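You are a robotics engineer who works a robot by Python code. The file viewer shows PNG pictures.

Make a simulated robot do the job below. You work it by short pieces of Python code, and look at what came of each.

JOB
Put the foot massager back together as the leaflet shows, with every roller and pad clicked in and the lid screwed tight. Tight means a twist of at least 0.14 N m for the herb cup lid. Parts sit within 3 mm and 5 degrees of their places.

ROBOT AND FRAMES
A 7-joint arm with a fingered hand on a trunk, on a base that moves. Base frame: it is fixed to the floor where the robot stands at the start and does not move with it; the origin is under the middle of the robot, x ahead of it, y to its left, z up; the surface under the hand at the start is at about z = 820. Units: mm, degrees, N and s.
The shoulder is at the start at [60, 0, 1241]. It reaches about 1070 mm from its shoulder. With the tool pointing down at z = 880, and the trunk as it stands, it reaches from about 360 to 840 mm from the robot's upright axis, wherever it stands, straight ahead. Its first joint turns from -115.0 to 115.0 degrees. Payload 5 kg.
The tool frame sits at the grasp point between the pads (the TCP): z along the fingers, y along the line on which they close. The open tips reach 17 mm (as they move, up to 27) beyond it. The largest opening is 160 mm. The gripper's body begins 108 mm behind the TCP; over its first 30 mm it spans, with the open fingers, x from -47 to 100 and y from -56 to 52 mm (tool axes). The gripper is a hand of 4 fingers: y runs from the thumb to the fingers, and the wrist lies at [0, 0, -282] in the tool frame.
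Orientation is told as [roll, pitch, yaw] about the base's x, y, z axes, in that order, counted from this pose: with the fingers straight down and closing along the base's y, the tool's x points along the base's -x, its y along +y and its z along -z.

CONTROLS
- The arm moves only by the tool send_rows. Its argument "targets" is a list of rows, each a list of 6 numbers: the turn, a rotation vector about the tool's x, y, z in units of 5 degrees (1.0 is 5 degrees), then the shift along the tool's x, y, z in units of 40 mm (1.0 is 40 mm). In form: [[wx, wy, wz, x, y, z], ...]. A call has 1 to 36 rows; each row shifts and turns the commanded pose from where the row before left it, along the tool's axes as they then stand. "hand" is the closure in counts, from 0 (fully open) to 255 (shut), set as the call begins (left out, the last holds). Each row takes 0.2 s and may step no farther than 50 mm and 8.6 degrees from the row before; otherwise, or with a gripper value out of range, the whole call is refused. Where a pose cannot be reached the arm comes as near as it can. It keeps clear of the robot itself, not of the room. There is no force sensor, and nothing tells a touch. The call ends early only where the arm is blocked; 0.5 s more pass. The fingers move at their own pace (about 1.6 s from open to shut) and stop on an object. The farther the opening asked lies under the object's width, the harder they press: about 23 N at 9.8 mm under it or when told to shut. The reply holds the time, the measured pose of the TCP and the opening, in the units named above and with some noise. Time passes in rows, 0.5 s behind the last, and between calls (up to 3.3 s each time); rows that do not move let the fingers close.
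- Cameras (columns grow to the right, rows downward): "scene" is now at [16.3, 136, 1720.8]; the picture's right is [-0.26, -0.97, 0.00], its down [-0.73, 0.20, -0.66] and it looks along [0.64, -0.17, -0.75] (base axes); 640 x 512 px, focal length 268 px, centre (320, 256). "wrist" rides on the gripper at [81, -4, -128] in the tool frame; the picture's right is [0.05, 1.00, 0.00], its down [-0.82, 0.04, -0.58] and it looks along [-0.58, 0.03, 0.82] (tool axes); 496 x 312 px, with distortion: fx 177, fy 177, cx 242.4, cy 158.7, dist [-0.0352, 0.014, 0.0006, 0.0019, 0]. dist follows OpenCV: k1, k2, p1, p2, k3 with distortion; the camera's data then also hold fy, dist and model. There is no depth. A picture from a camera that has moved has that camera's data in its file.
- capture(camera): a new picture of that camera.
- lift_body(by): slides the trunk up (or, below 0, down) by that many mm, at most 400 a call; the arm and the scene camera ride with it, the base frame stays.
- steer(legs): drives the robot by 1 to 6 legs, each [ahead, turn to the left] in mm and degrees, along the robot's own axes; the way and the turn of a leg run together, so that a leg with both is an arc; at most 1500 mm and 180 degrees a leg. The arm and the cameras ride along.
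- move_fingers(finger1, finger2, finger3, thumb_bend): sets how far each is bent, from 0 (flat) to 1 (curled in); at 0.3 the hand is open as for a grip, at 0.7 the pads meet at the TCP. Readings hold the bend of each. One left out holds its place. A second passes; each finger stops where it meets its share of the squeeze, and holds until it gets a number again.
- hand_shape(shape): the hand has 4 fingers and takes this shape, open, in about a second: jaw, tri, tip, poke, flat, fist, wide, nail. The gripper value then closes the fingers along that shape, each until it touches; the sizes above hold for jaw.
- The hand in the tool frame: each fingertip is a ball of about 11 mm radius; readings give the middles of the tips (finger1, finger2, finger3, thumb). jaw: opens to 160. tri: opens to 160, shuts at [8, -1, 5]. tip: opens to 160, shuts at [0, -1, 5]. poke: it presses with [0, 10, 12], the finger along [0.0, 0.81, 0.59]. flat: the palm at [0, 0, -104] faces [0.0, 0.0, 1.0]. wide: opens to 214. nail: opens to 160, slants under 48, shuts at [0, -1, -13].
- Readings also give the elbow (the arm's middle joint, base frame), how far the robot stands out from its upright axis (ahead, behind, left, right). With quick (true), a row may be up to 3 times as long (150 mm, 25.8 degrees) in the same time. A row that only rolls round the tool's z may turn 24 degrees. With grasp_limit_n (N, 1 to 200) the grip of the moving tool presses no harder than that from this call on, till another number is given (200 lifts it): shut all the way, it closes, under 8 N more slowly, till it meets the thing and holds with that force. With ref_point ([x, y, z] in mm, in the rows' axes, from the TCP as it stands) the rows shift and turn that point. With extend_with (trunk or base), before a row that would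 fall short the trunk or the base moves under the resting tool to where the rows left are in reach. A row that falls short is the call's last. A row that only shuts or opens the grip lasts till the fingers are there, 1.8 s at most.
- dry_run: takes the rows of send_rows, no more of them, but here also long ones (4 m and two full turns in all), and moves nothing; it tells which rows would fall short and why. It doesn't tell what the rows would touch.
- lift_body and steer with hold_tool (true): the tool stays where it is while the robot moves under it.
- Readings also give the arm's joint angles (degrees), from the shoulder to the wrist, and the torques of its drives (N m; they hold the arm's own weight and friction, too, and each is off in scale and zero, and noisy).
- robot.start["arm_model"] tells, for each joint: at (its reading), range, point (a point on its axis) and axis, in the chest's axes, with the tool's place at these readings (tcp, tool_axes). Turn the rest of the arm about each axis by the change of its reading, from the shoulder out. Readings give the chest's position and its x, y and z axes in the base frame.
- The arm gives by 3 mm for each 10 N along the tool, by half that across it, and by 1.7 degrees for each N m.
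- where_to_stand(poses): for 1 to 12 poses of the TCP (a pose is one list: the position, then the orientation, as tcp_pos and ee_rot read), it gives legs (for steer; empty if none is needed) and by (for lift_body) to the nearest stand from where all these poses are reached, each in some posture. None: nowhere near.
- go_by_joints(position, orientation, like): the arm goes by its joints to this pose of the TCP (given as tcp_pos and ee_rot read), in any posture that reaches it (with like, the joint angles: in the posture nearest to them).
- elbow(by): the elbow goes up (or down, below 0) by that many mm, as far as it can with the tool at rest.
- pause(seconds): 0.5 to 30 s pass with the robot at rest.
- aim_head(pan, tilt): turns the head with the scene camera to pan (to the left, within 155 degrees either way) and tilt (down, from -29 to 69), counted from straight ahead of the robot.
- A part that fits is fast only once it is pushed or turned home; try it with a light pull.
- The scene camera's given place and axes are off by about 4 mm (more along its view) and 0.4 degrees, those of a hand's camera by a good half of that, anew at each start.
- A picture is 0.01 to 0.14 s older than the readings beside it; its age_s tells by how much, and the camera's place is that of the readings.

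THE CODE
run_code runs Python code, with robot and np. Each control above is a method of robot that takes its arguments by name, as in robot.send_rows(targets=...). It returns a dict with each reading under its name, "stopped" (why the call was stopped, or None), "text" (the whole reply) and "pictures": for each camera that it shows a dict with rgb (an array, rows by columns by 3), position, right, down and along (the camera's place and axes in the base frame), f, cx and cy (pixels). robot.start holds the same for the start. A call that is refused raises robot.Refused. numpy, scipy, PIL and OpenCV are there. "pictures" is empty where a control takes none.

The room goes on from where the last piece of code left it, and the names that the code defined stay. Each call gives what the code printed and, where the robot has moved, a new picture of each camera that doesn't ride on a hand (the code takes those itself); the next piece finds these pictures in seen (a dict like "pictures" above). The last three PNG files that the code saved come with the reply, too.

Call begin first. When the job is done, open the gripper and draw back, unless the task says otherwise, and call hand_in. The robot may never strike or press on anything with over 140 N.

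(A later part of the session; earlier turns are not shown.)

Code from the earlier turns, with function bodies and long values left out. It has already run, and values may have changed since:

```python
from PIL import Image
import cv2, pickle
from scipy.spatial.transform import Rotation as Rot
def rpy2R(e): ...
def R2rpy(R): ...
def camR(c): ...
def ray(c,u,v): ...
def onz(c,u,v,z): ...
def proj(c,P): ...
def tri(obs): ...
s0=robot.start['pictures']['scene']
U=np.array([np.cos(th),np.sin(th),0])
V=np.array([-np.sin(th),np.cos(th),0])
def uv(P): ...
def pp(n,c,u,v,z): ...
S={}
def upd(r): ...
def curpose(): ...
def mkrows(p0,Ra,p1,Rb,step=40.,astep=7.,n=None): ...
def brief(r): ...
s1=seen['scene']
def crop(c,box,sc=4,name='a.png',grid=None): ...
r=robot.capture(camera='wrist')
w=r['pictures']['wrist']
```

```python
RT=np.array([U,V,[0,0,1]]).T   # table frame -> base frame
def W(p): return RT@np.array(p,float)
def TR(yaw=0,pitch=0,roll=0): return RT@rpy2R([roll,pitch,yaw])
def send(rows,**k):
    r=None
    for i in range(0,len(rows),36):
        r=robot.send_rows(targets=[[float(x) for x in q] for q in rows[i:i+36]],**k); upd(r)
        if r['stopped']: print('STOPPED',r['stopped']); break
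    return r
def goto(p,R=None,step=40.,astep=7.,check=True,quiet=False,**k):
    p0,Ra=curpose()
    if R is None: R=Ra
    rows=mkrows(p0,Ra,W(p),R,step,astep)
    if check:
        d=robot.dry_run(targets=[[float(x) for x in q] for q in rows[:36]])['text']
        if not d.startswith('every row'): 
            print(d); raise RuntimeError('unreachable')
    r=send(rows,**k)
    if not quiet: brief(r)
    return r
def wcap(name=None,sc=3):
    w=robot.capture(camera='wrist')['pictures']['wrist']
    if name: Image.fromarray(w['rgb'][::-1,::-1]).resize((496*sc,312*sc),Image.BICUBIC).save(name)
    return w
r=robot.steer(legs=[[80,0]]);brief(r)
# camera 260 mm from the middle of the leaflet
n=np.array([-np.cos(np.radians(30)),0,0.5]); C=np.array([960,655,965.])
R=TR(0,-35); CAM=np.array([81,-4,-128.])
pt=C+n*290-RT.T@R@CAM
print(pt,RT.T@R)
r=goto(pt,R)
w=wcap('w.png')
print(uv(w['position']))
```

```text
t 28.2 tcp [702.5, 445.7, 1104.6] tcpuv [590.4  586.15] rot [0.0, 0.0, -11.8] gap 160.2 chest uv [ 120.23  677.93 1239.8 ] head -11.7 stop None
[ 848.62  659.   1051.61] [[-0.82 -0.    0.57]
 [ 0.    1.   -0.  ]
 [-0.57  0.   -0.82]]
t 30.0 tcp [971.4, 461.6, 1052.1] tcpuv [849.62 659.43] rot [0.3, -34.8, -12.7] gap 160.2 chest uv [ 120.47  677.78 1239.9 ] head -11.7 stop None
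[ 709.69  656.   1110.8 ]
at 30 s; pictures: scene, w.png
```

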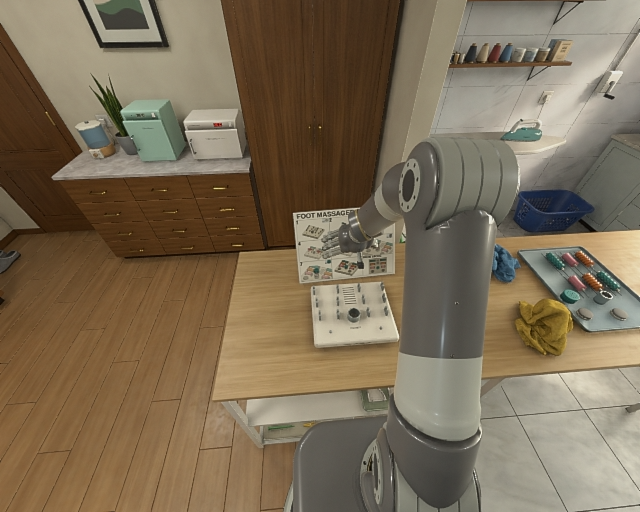

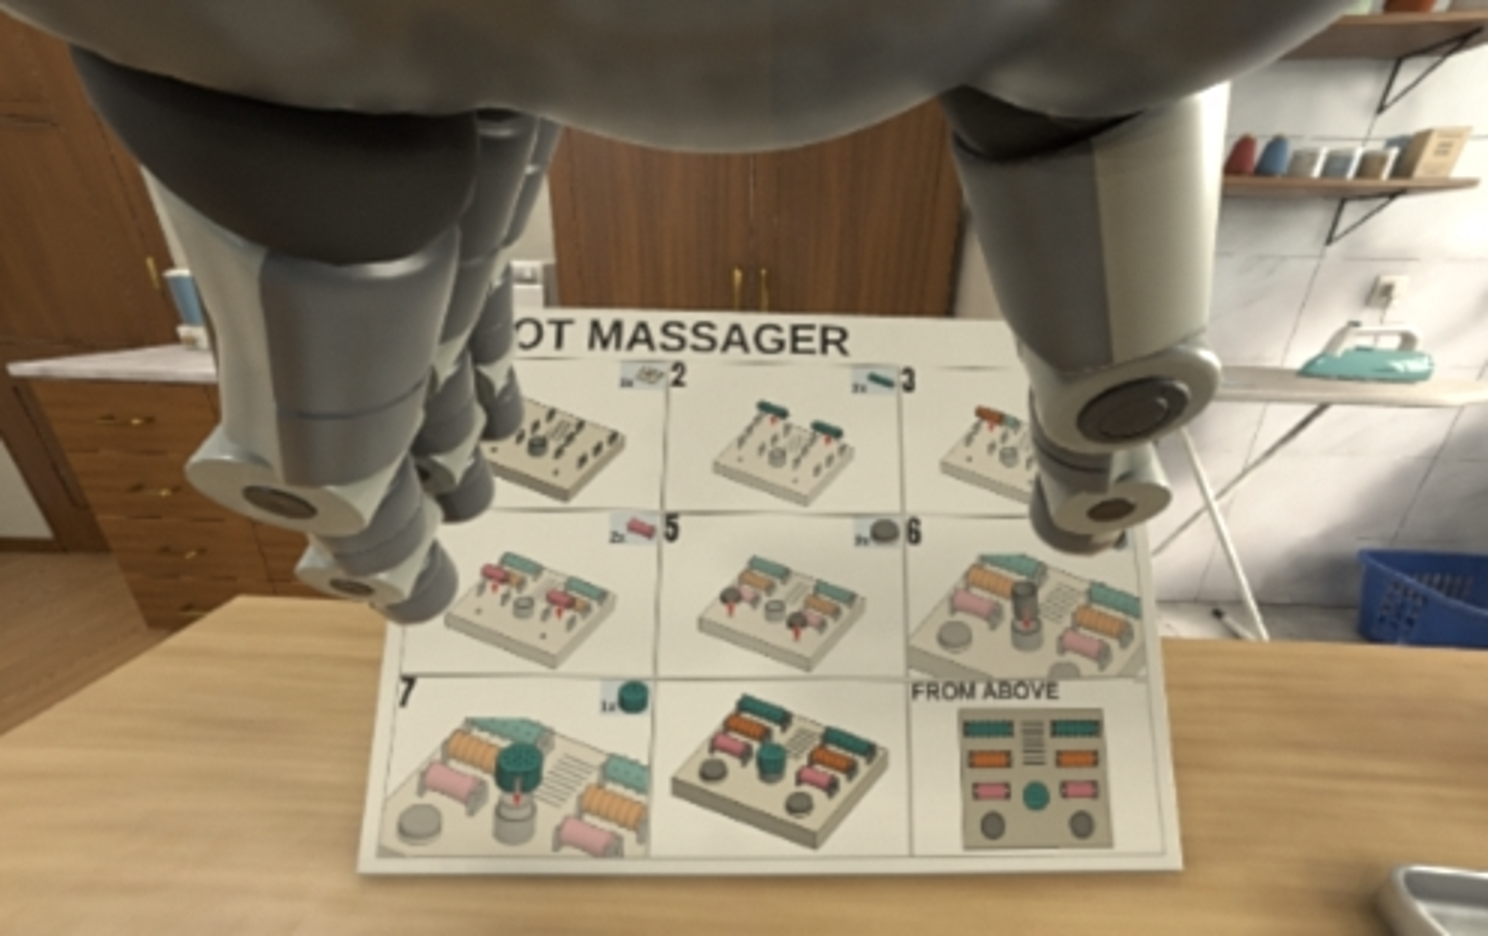

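```python
def leafview(w,name,box=None,sc=3):
    # rectify the leaflet plane
    O=np.array([1032,868,1092.]); ex=np.array([16,-421,4.]); ex/=np.linalg.norm(ex); ey=np.array([-153,-9.5,-262.]); ey-=ex*(ey@ex); ey/=np.linalg.norm(ey)
    x0,y0,x1,y1=box
    xs,ys=np.meshgrid(np.arange(x0,x1,1/sc),np.arange(y0,y1,1/sc))
    P=O+xs[...,None]*ex+ys[...,None]*ey
    q=proj(w,P.reshape(-1,3)@RT.T).reshape(*xs.shape,2).astype(np.float32)
    Image.fromarray(cv2.remap(w['rgb'],q[...,0],q[...,1],cv2.INTER_CUBIC)).save(name)
goto([862,560,990],TR(0,-35)); w1=wcap(); leafview(w1,'a.png',(130,100,430,310),4.5)
goto([862,750,990],TR(0,-35)); w2=wcap(); leafview(w2,'b.png',(0,100,300,310),4.5)
goto([900,655,1070],TR(0,-35)); w3=wcap(); leafview(w3,'c.png',(0,0,430,210),3.3)
```

```text
t 31.0 tcp [962.5, 361.7, 989.2] tcpuv [862.38 559.95] rot [0.0, -35.3, -12.4] gap 160.2 chest uv [ 120.46  678.29 1239.9 ] head -11.7 stop None
t 33.1 tcp [1001.6, 546.9, 990.6] tcpuv [860.8  749.22] rot [-0.4, -34.8, -12.3] gap 160.2 chest uv [ 120.48  677.27 1241.8 ] head -11.7 stop None
t 35.1 tcp [1021.4, 449.1, 1071.1] tcpuv [901.14 657.95] rot [0.1, -35.3, -11.9] gap 160.2 chest uv [ 120.28  677.23 1241.8 ] head -11.7 stop None
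at 35 s; pictures: scene, a.png, b.png, c.png
```

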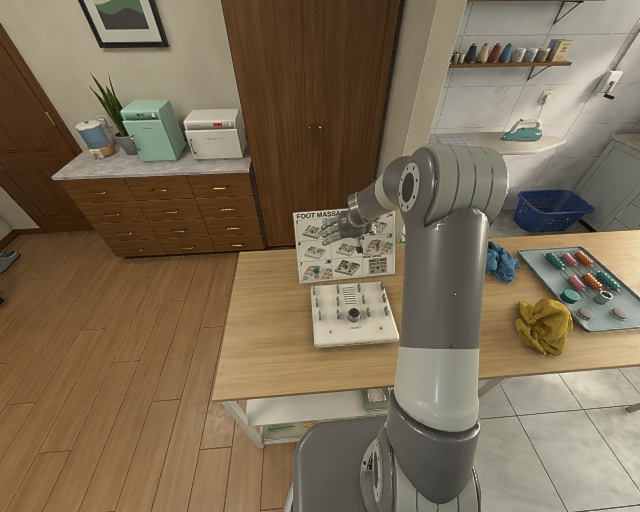

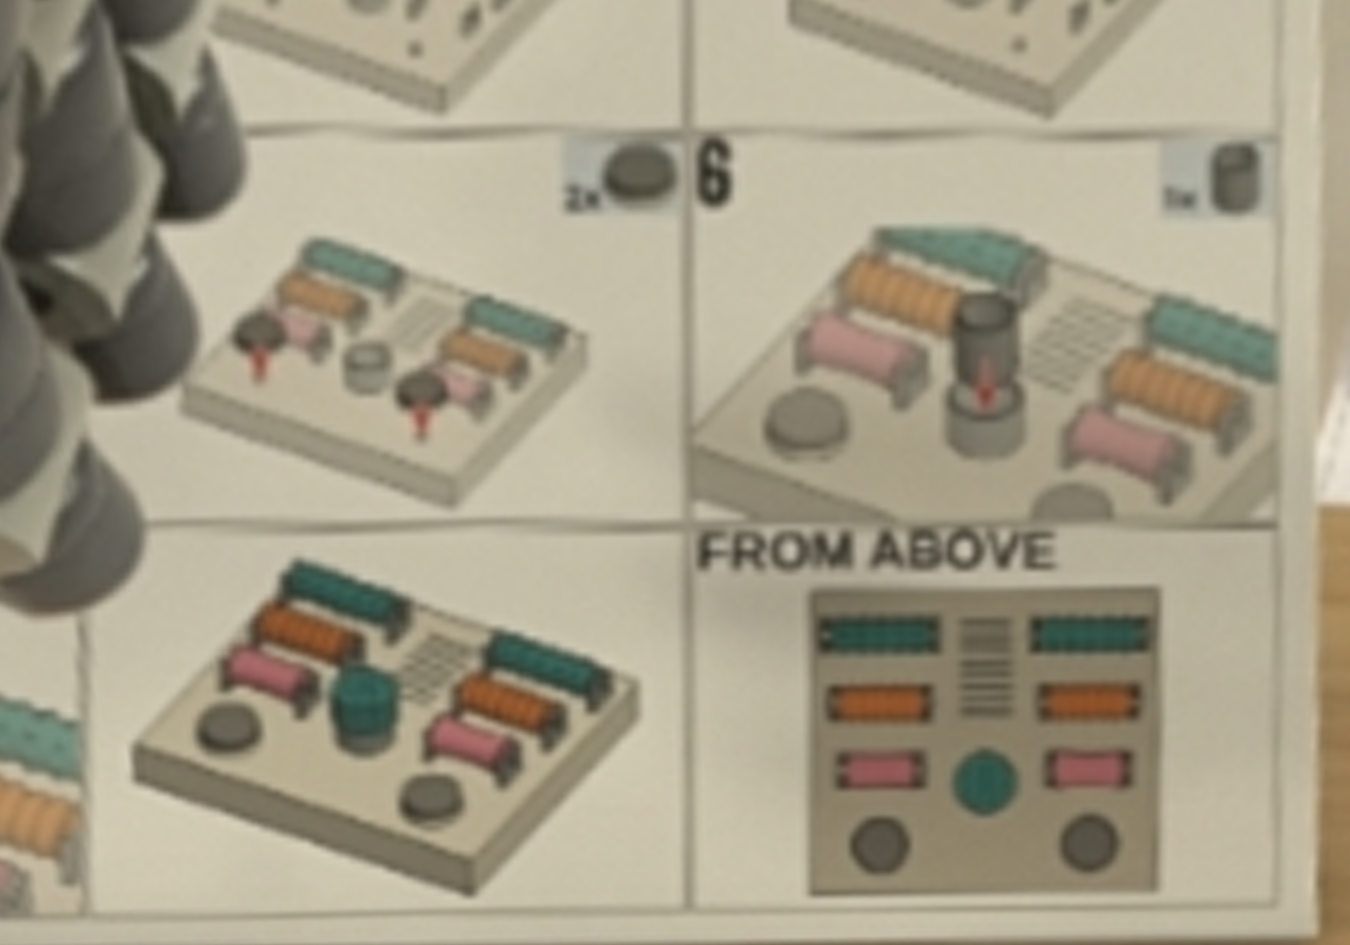

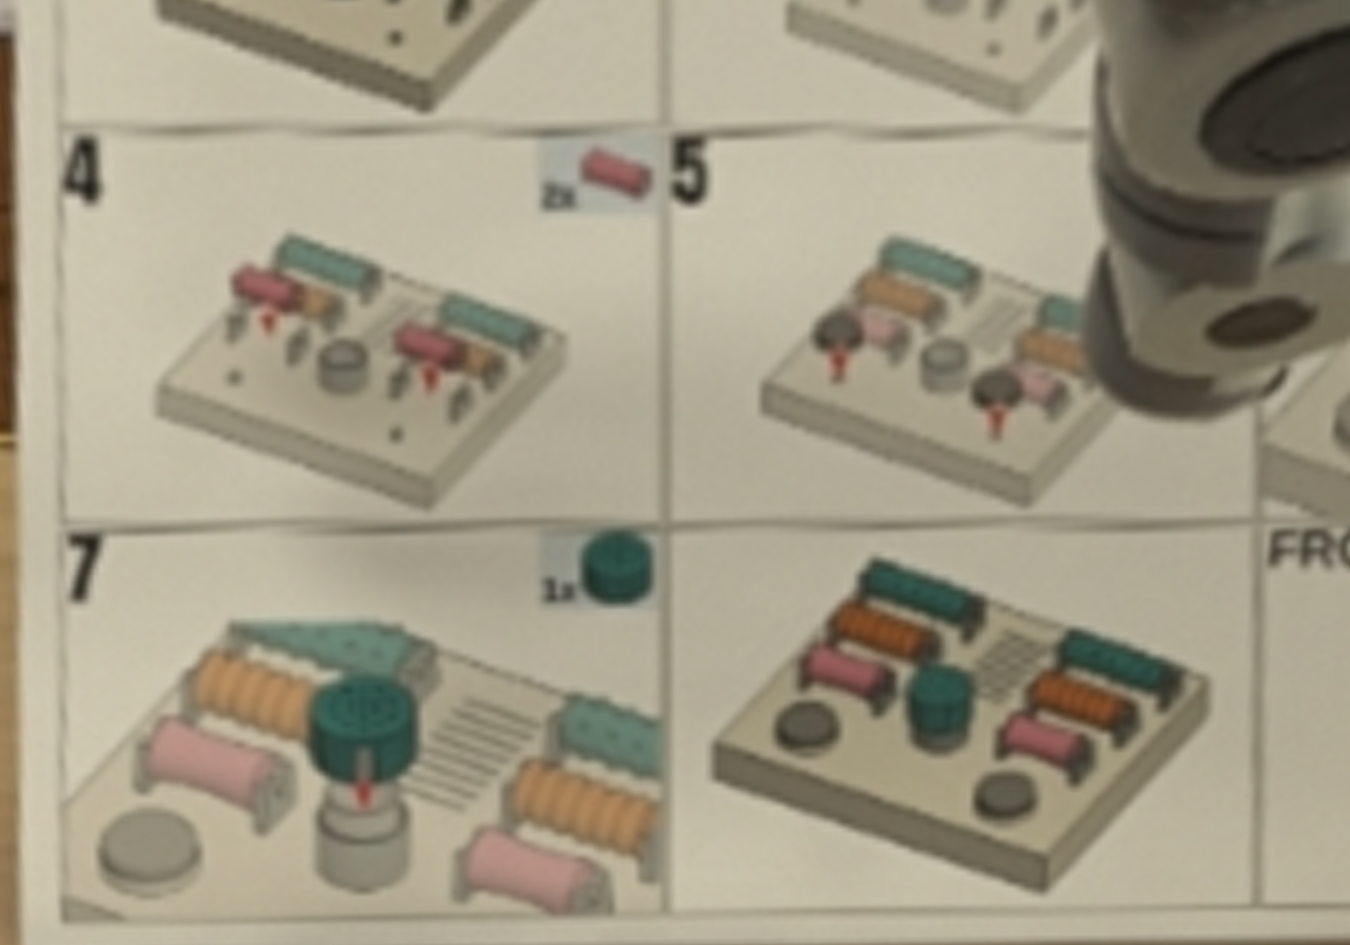

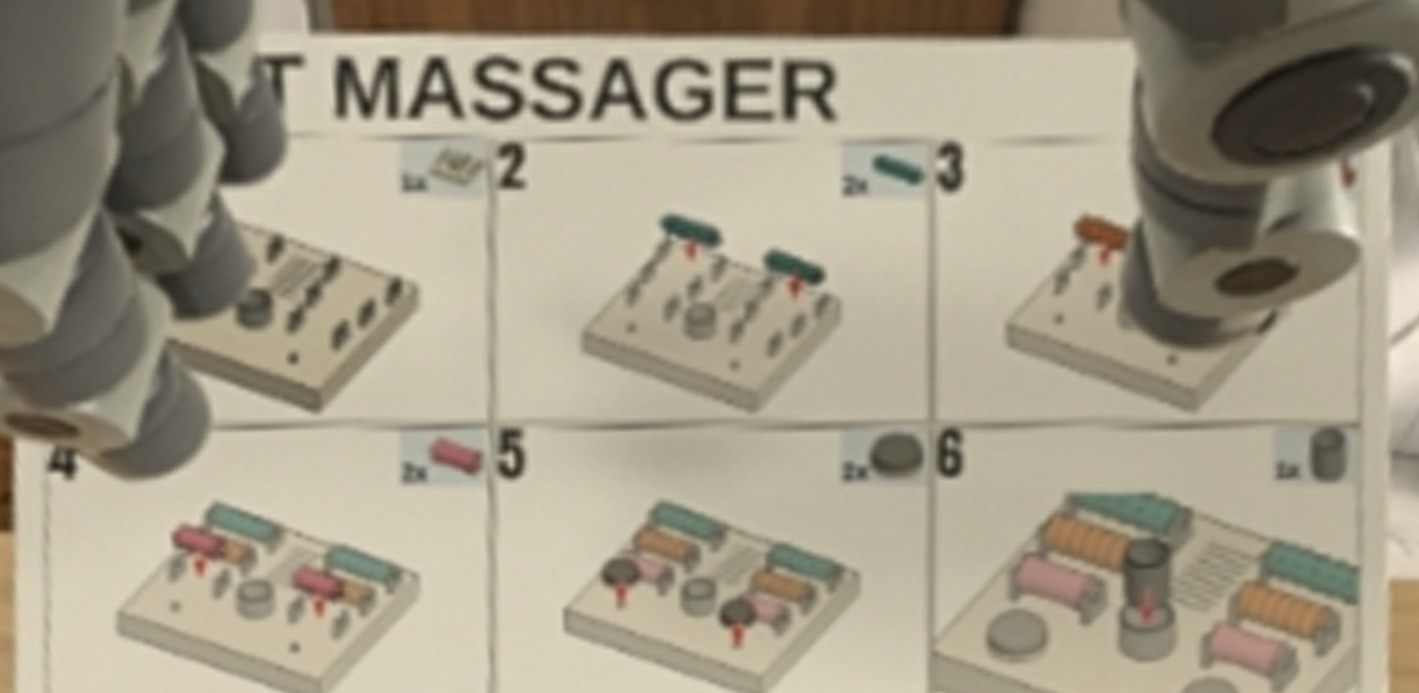

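```python
CMD={}
def sync():
    CMD['p'],CMD['R']=curpose()
sync()
def goto(p=None,R=None,step=40.,astep=7.,check=True,quiet=False,n=None,tail=0,**k):
    p0,Ra=CMD['p'],CMD['R']
    if R is None: R=Ra
    p1=p0 if p is None else W(p)
    rows=mkrows(p0,Ra,p1,R,step,astep,n)+[[0]*6]*tail
    if check:
        d=robot.dry_run(targets=[[float(x) for x in q] for q in rows[:36]])['text']
        if not d.startswith('every row'): 
            print(d); raise RuntimeError('unreachable')
    r=send(rows,**k)
    CMD['p'],CMD['R']=p1.copy(),R.copy()
    if not quiet: rep()
    return r
def rep():
    p,R=curpose()
    print('t',S['t'],'tcp',uv(p),'err',RT.T@(p-CMD['p']),'rerr',RT.T@np.degrees(Rot.from_matrix(R@CMD['R'].T).as_rotvec()),'gap',S['finger_gap'],'q',S['joint angles'],'stop',S['stopped'])
VIEWS=[]
def view(name=None,tag='',sc=3):
    w=wcap(name,sc); w['tag']=tag; w['tcp']=curpose(); w['chest']=np.array(S['chest position']); VIEWS.append(w); return w
goto([760,660,1080],TR(0,-10))
goto([720,660,1000],TR(0,0)); view('a.png','m0')
goto([760,740,960],TR(0,10)); view('b.png','m0')
goto([760,580,960],TR(0,10)); view('c.png','m0')
```

```text
t 36.3 tcp [ 759.87  659.66 1078.4 ] err [-0.13 -0.34 -1.6 ] rerr [-0.1  -0.3  -0.32] gap 160.2 q [13.5, 25.6, 13.4, 104.3, -21.0, 47.4, -97.3] stop None
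t 37.5 tcp [719.24 659.12 997.4 ] err [-0.76 -0.88 -2.6 ] rerr [-0.2  0.2 -0.3] gap 160.2 q [12.3, 33.8, 12.2, 104.3, -23.2, 50.2, -97.1] stop None
t 38.6 tcp [760.38 738.4  959.2 ] err [ 0.38 -1.6  -0.8 ] rerr [ 0.2   0.1  -0.43] gap 160.2 q [3.3, 48.5, 11.9, 84.4, -27.8, 68.4, -96.9] stop None
t 39.9 tcp [757.77 578.41 958.5 ] err [-2.23 -1.59 -1.5 ] rerr [ 0.39  0.3  -0.47] gap 160.2 q [15.6, 48.7, 8.6, 83.4, -27.8, 68.9, -112.1] stop None
at 40 s; pictures: scene, a.png, b.png, c.png
```

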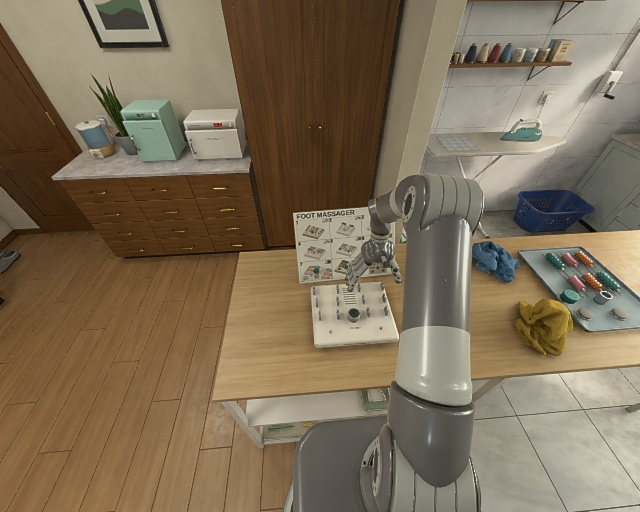

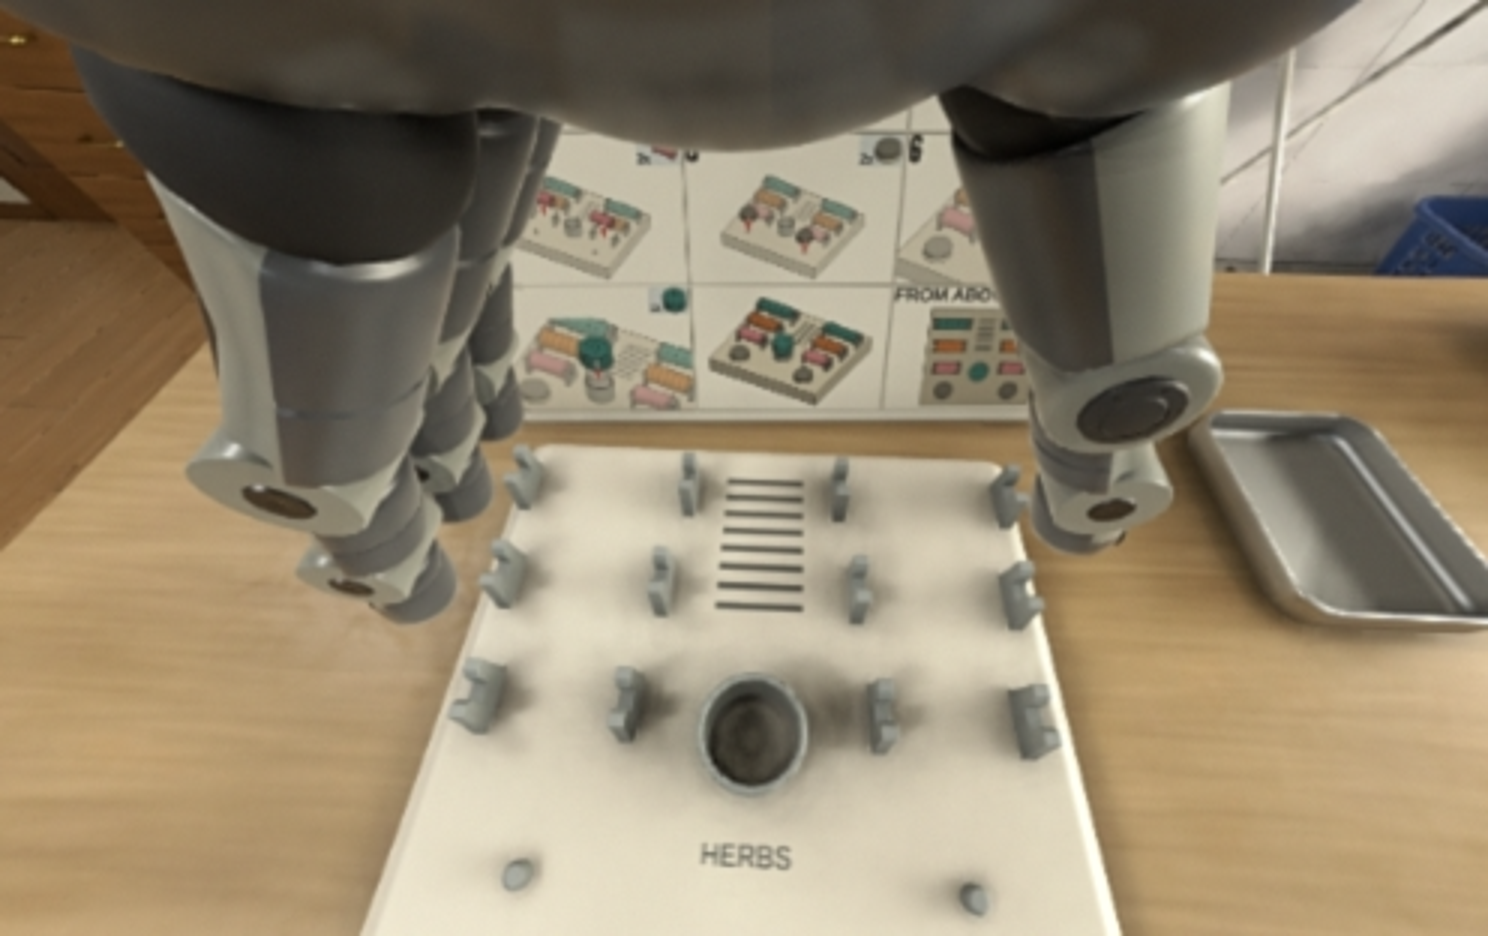

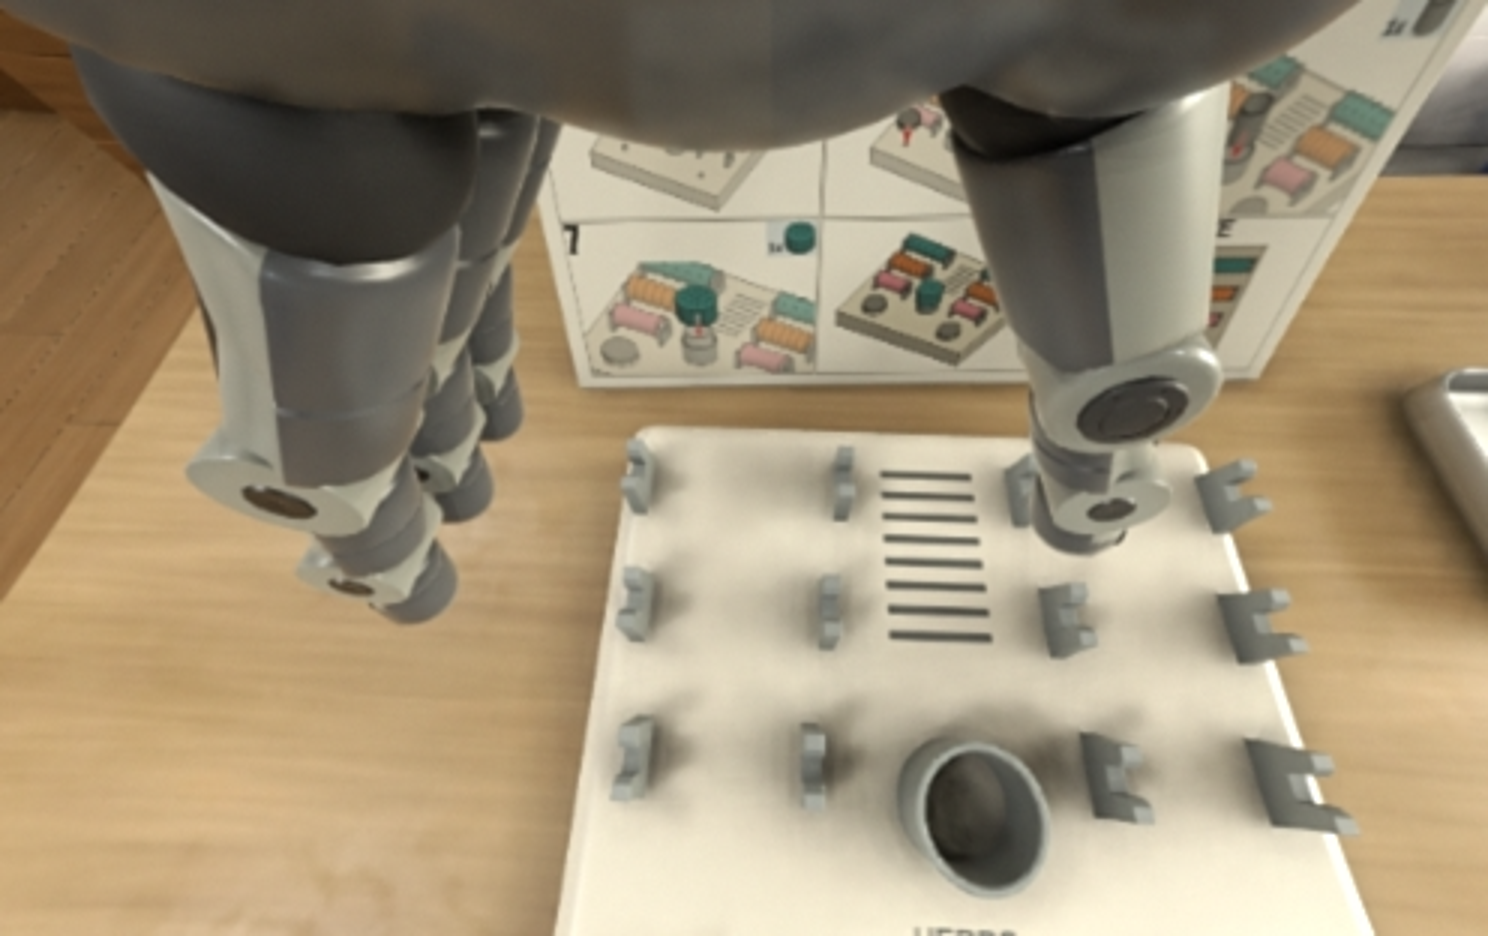

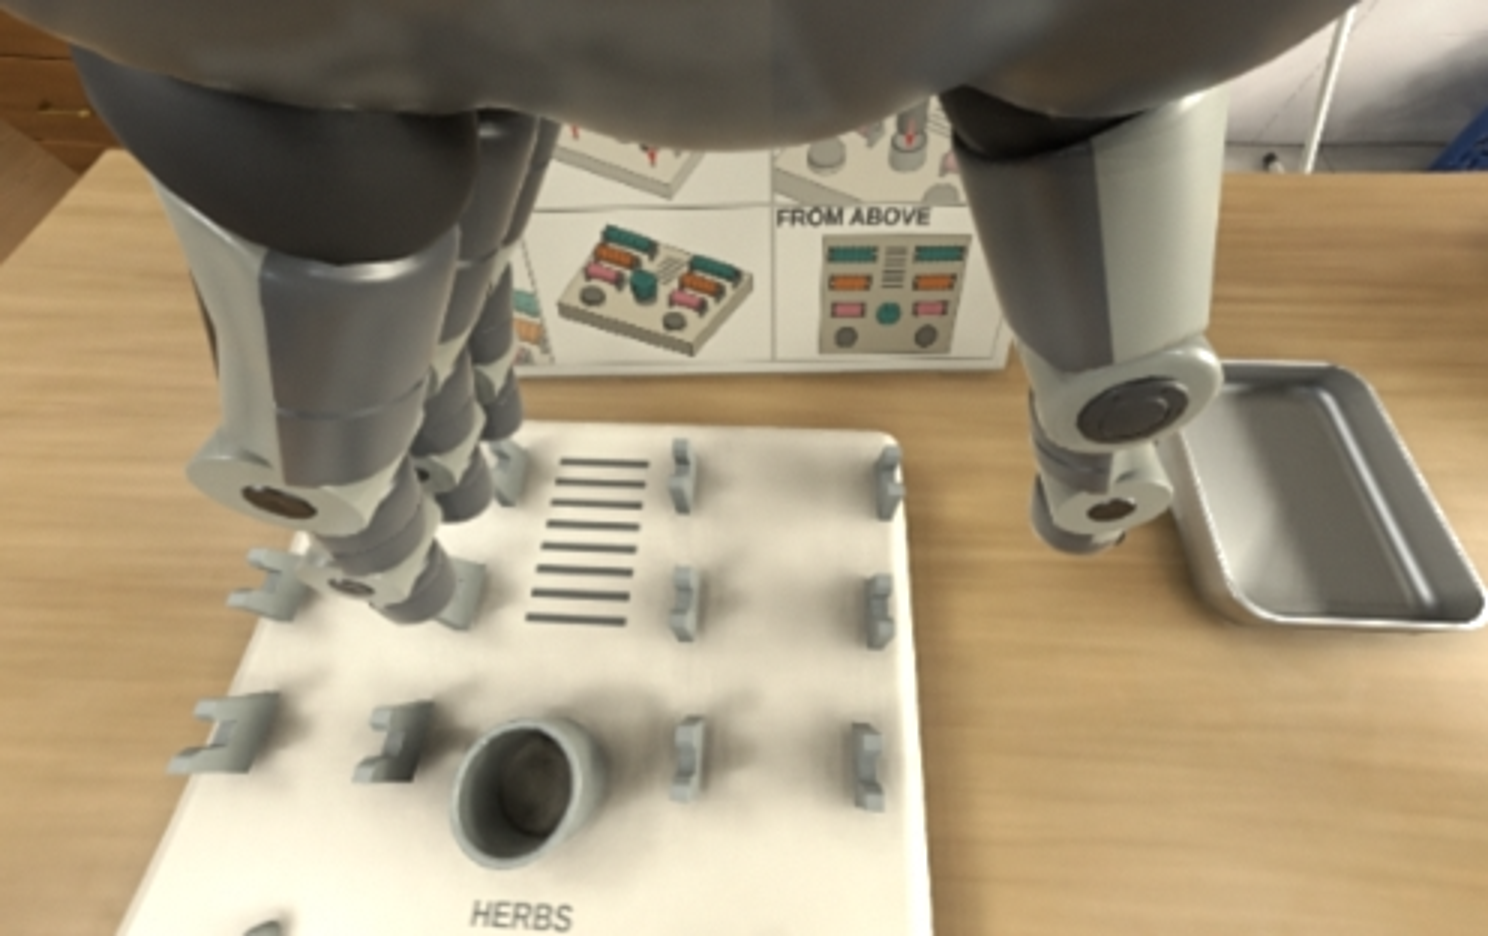

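```python
goto([700,660,980],TR(0,5)); view(None,'m0')
goto([640,660,950],TR(0,0)); view('a.png','m0')
goto([720,700,970],TR(-45,0)); view(None,'m0')
goto([740,740,950],TR(-90,0)); view('b.png','m0')
goto([740,600,940],TR(-90,0)); view('c.png','m0')
```

```text
t 41.0 tcp [697.75 658.6  978.9 ] err [-2.25 -1.4  -1.1 ] rerr [ 0.   0.1 -0.4] gap 160.2 q [11.3, 36.1, 10.9, 103.9, -23.3, 53.6, -98.7] stop None
t 41.8 tcp [639.26 661.5  950.2 ] err [-0.74  1.5   0.2 ] rerr [ 0.1  0.2 -0.4] gap 160.2 q [12.3, 31.0, 10.8, 120.1, -19.8, 34.7, -91.4] stop None
t 43.6 tcp [719.28 699.47 969.  ] err [-0.72 -0.53 -1.  ] rerr [ 0.21  0.35 -0.3 ] gap 160.2 q [-1.1, 36.3, 0.6, 104.5, -12.3, 46.1, -54.4] stop None
t 45.4 tcp [740.57 739.99 949.8 ] err [ 0.57 -0.01 -0.2 ] rerr [-0.2  0.1 -0.4] gap 160.2 q [-13.5, 41.0, -10.1, 100.0, -2.0, 46.4, -13.1] stop None
t 46.6 tcp [739.22 597.58 938.4 ] err [-0.78 -2.42 -1.6 ] rerr [ 0.   0.1 -0.1] gap 160.2 q [1.7, 42.0, -9.1, 99.9, -2.0, 45.2, -27.1] stop None
at 47 s; pictures: scene, a.png, b.png, c.png
```

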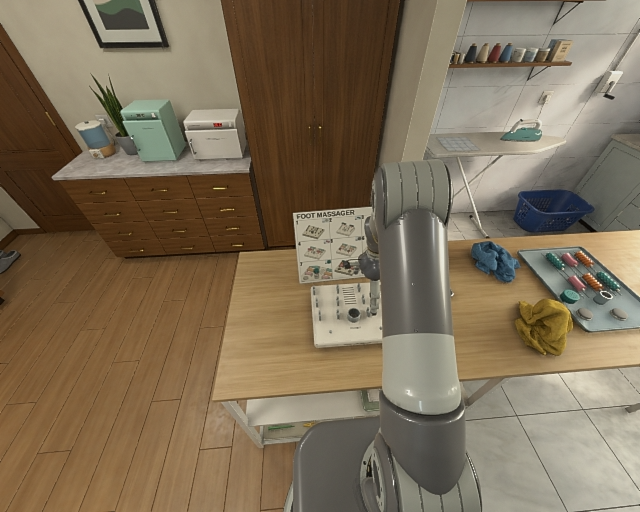

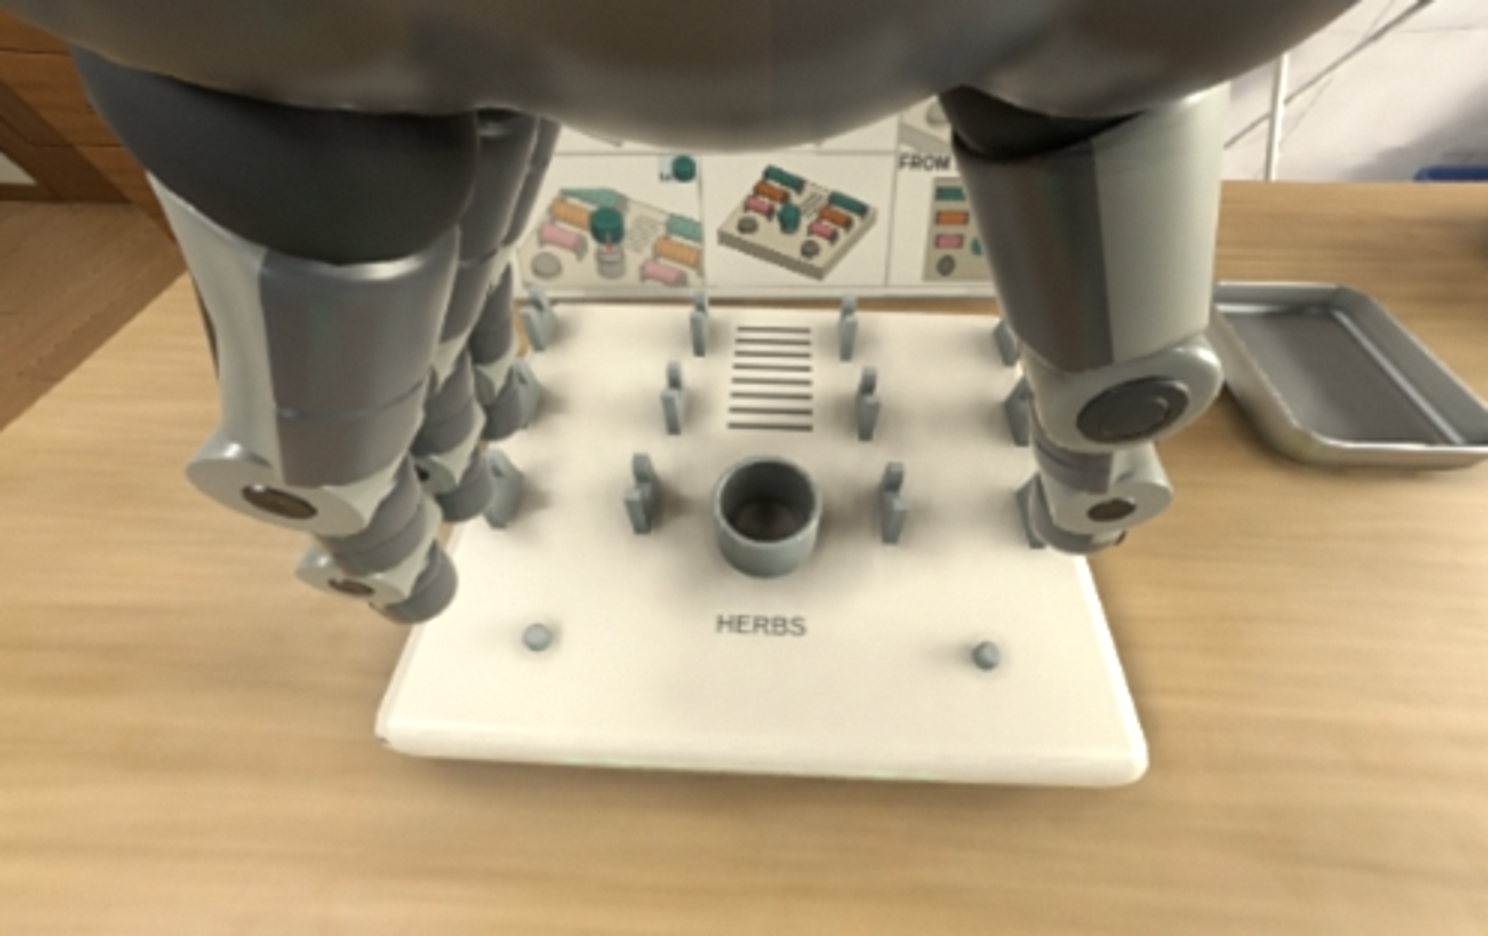

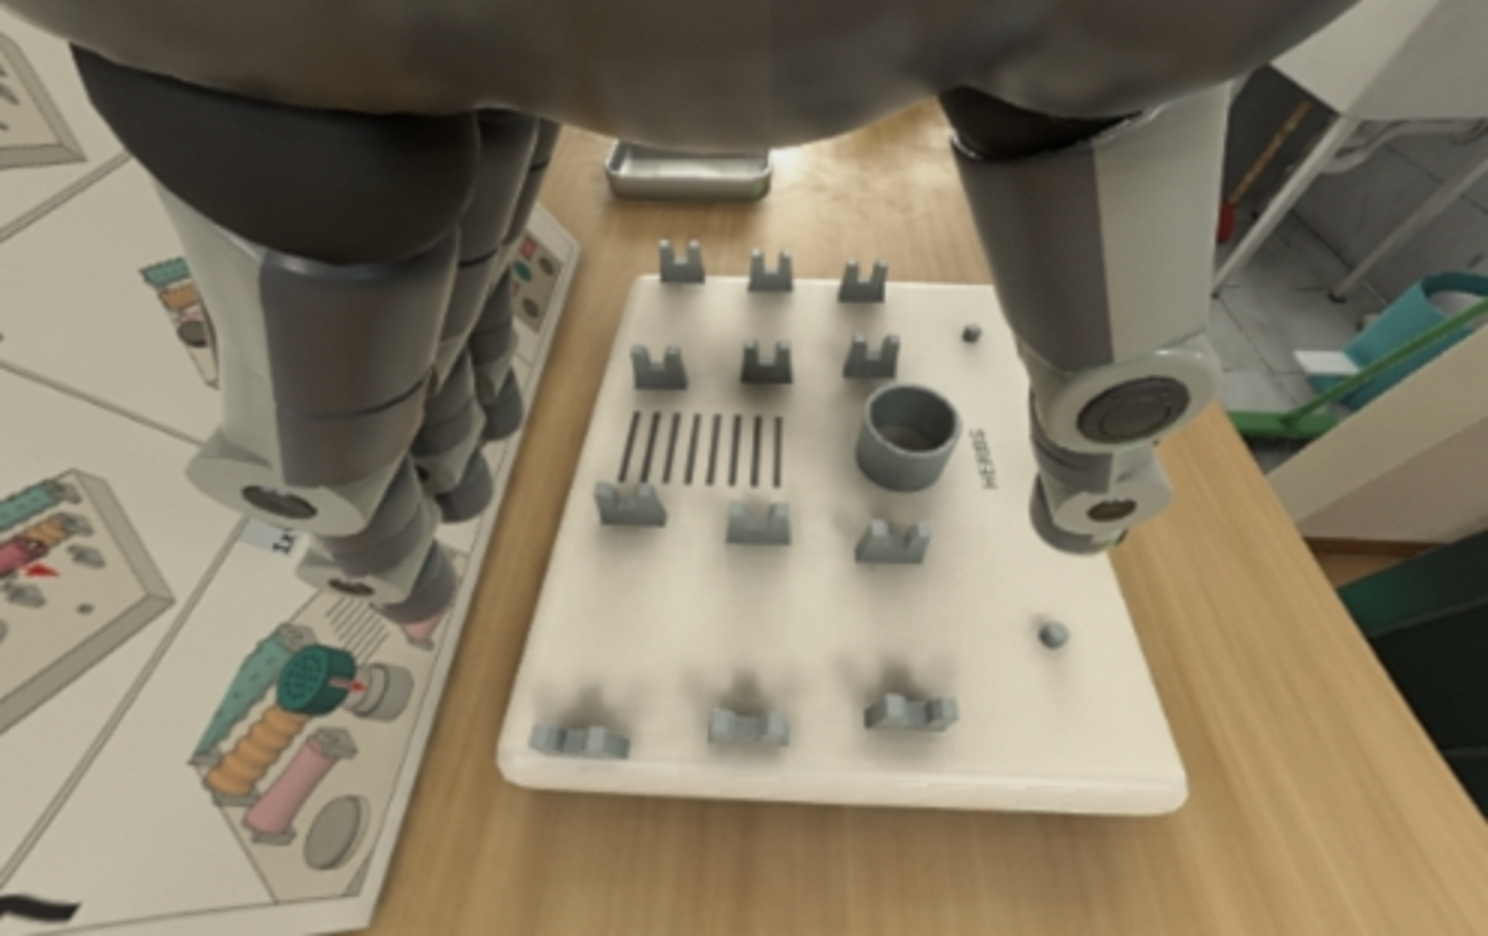

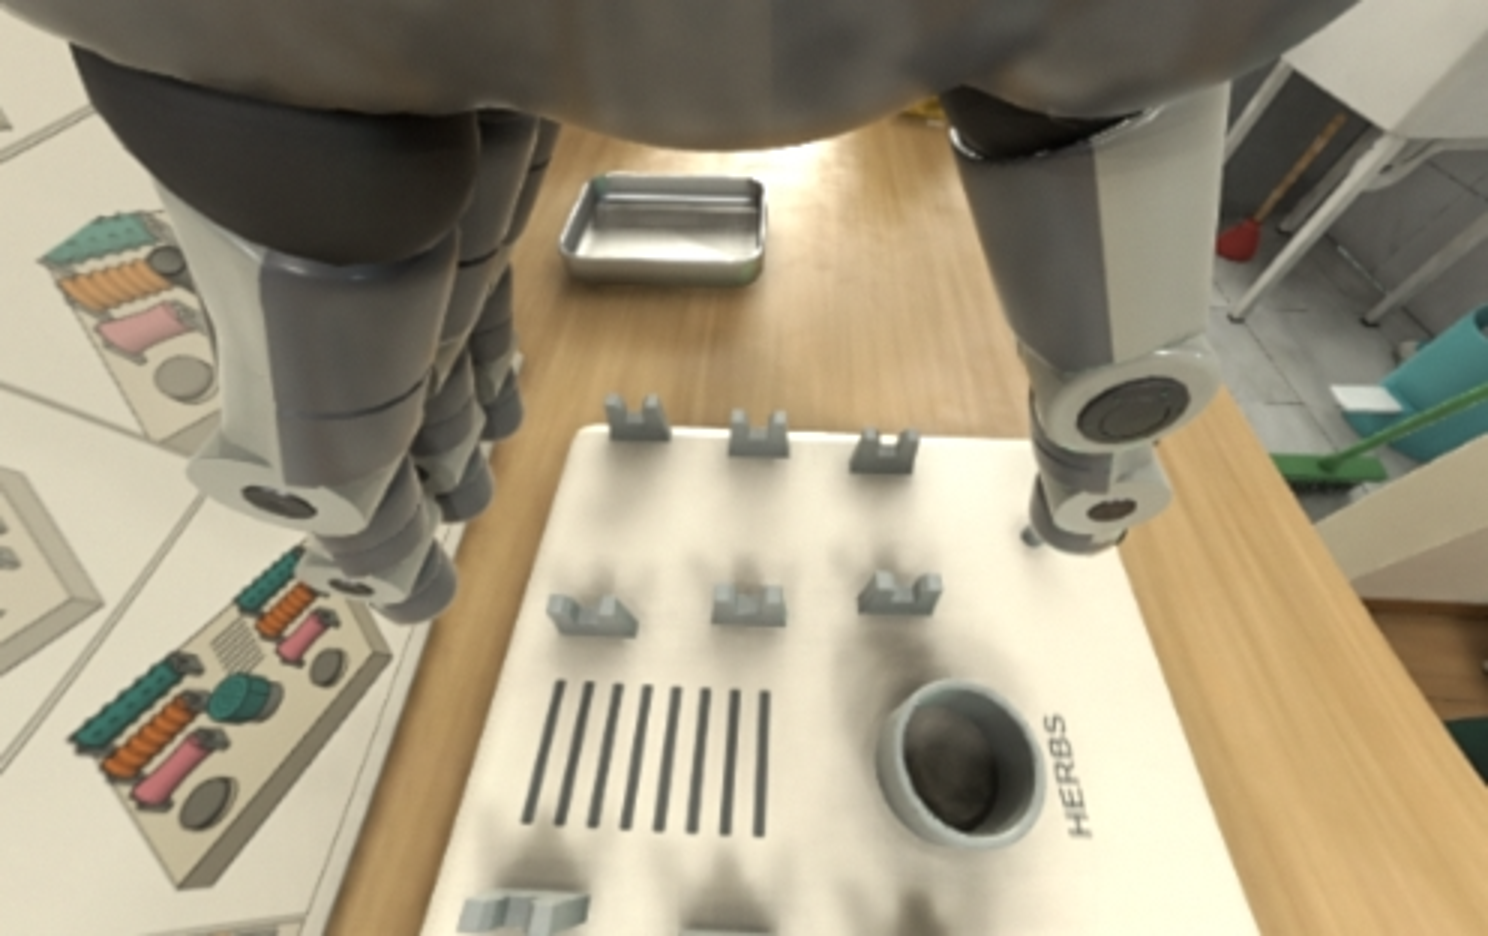

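```python
goto([700,660,990],TR(-90,0)); view(None,'m0')
goto([710,660,990],TR(-135,0)); view(None,'m0')
goto([690,660,970],TR(-180,0)); view('a.png','m0')
goto([700,640,970],TR(-225,0)); view('b.png','m0')
goto([720,660,990],TR(-135,0),quiet=True)
goto([760,760,950],TR(-90,-15)); view('c.png','m0')
```

```text
t 47.6 tcp [698.25 660.55 989.7 ] err [-1.75  0.55 -0.3 ] rerr [-0.2 -0.1 -0.3] gap 160.2 q [-7.2, 32.3, -11.8, 108.9, -2.4, 46.0, -21.3] stop None
t 49.3 tcp [708.85 659.81 989.  ] err [-1.15 -0.19 -1.  ] rerr [ 0.    0.42 -0.6 ] gap 160.2 q [-15.4, 35.1, -22.6, 106.4, 6.1, 49.6, 15.3] stop None
t 51.0 tcp [689.11 660.18 969.4 ] err [-0.89  0.18 -0.6 ] rerr [ 0.1 -0.  -0.5] gap 160.2 q [-23.9, 37.6, -32.8, 110.7, 18.4, 47.2, 51.3] stop None
t 52.8 tcp [698.95 639.2  968.7 ] err [-1.05 -0.8  -1.3 ] rerr [-0.07  0.07 -0.5 ] gap 160.2 q [-29.8, 43.1, -44.0, 108.5, 27.3, 53.4, 84.9] stop None
t 57.7 tcp [759.12 759.94 947.2 ] err [-0.88 -0.06 -2.8 ] rerr [-0.1   0.19 -0.25] gap 160.2 q [-27.6, 47.3, -18.3, 91.7, -16.1, 54.4, 2.0] stop None
at 58 s; pictures: scene, a.png, b.png, c.png
```

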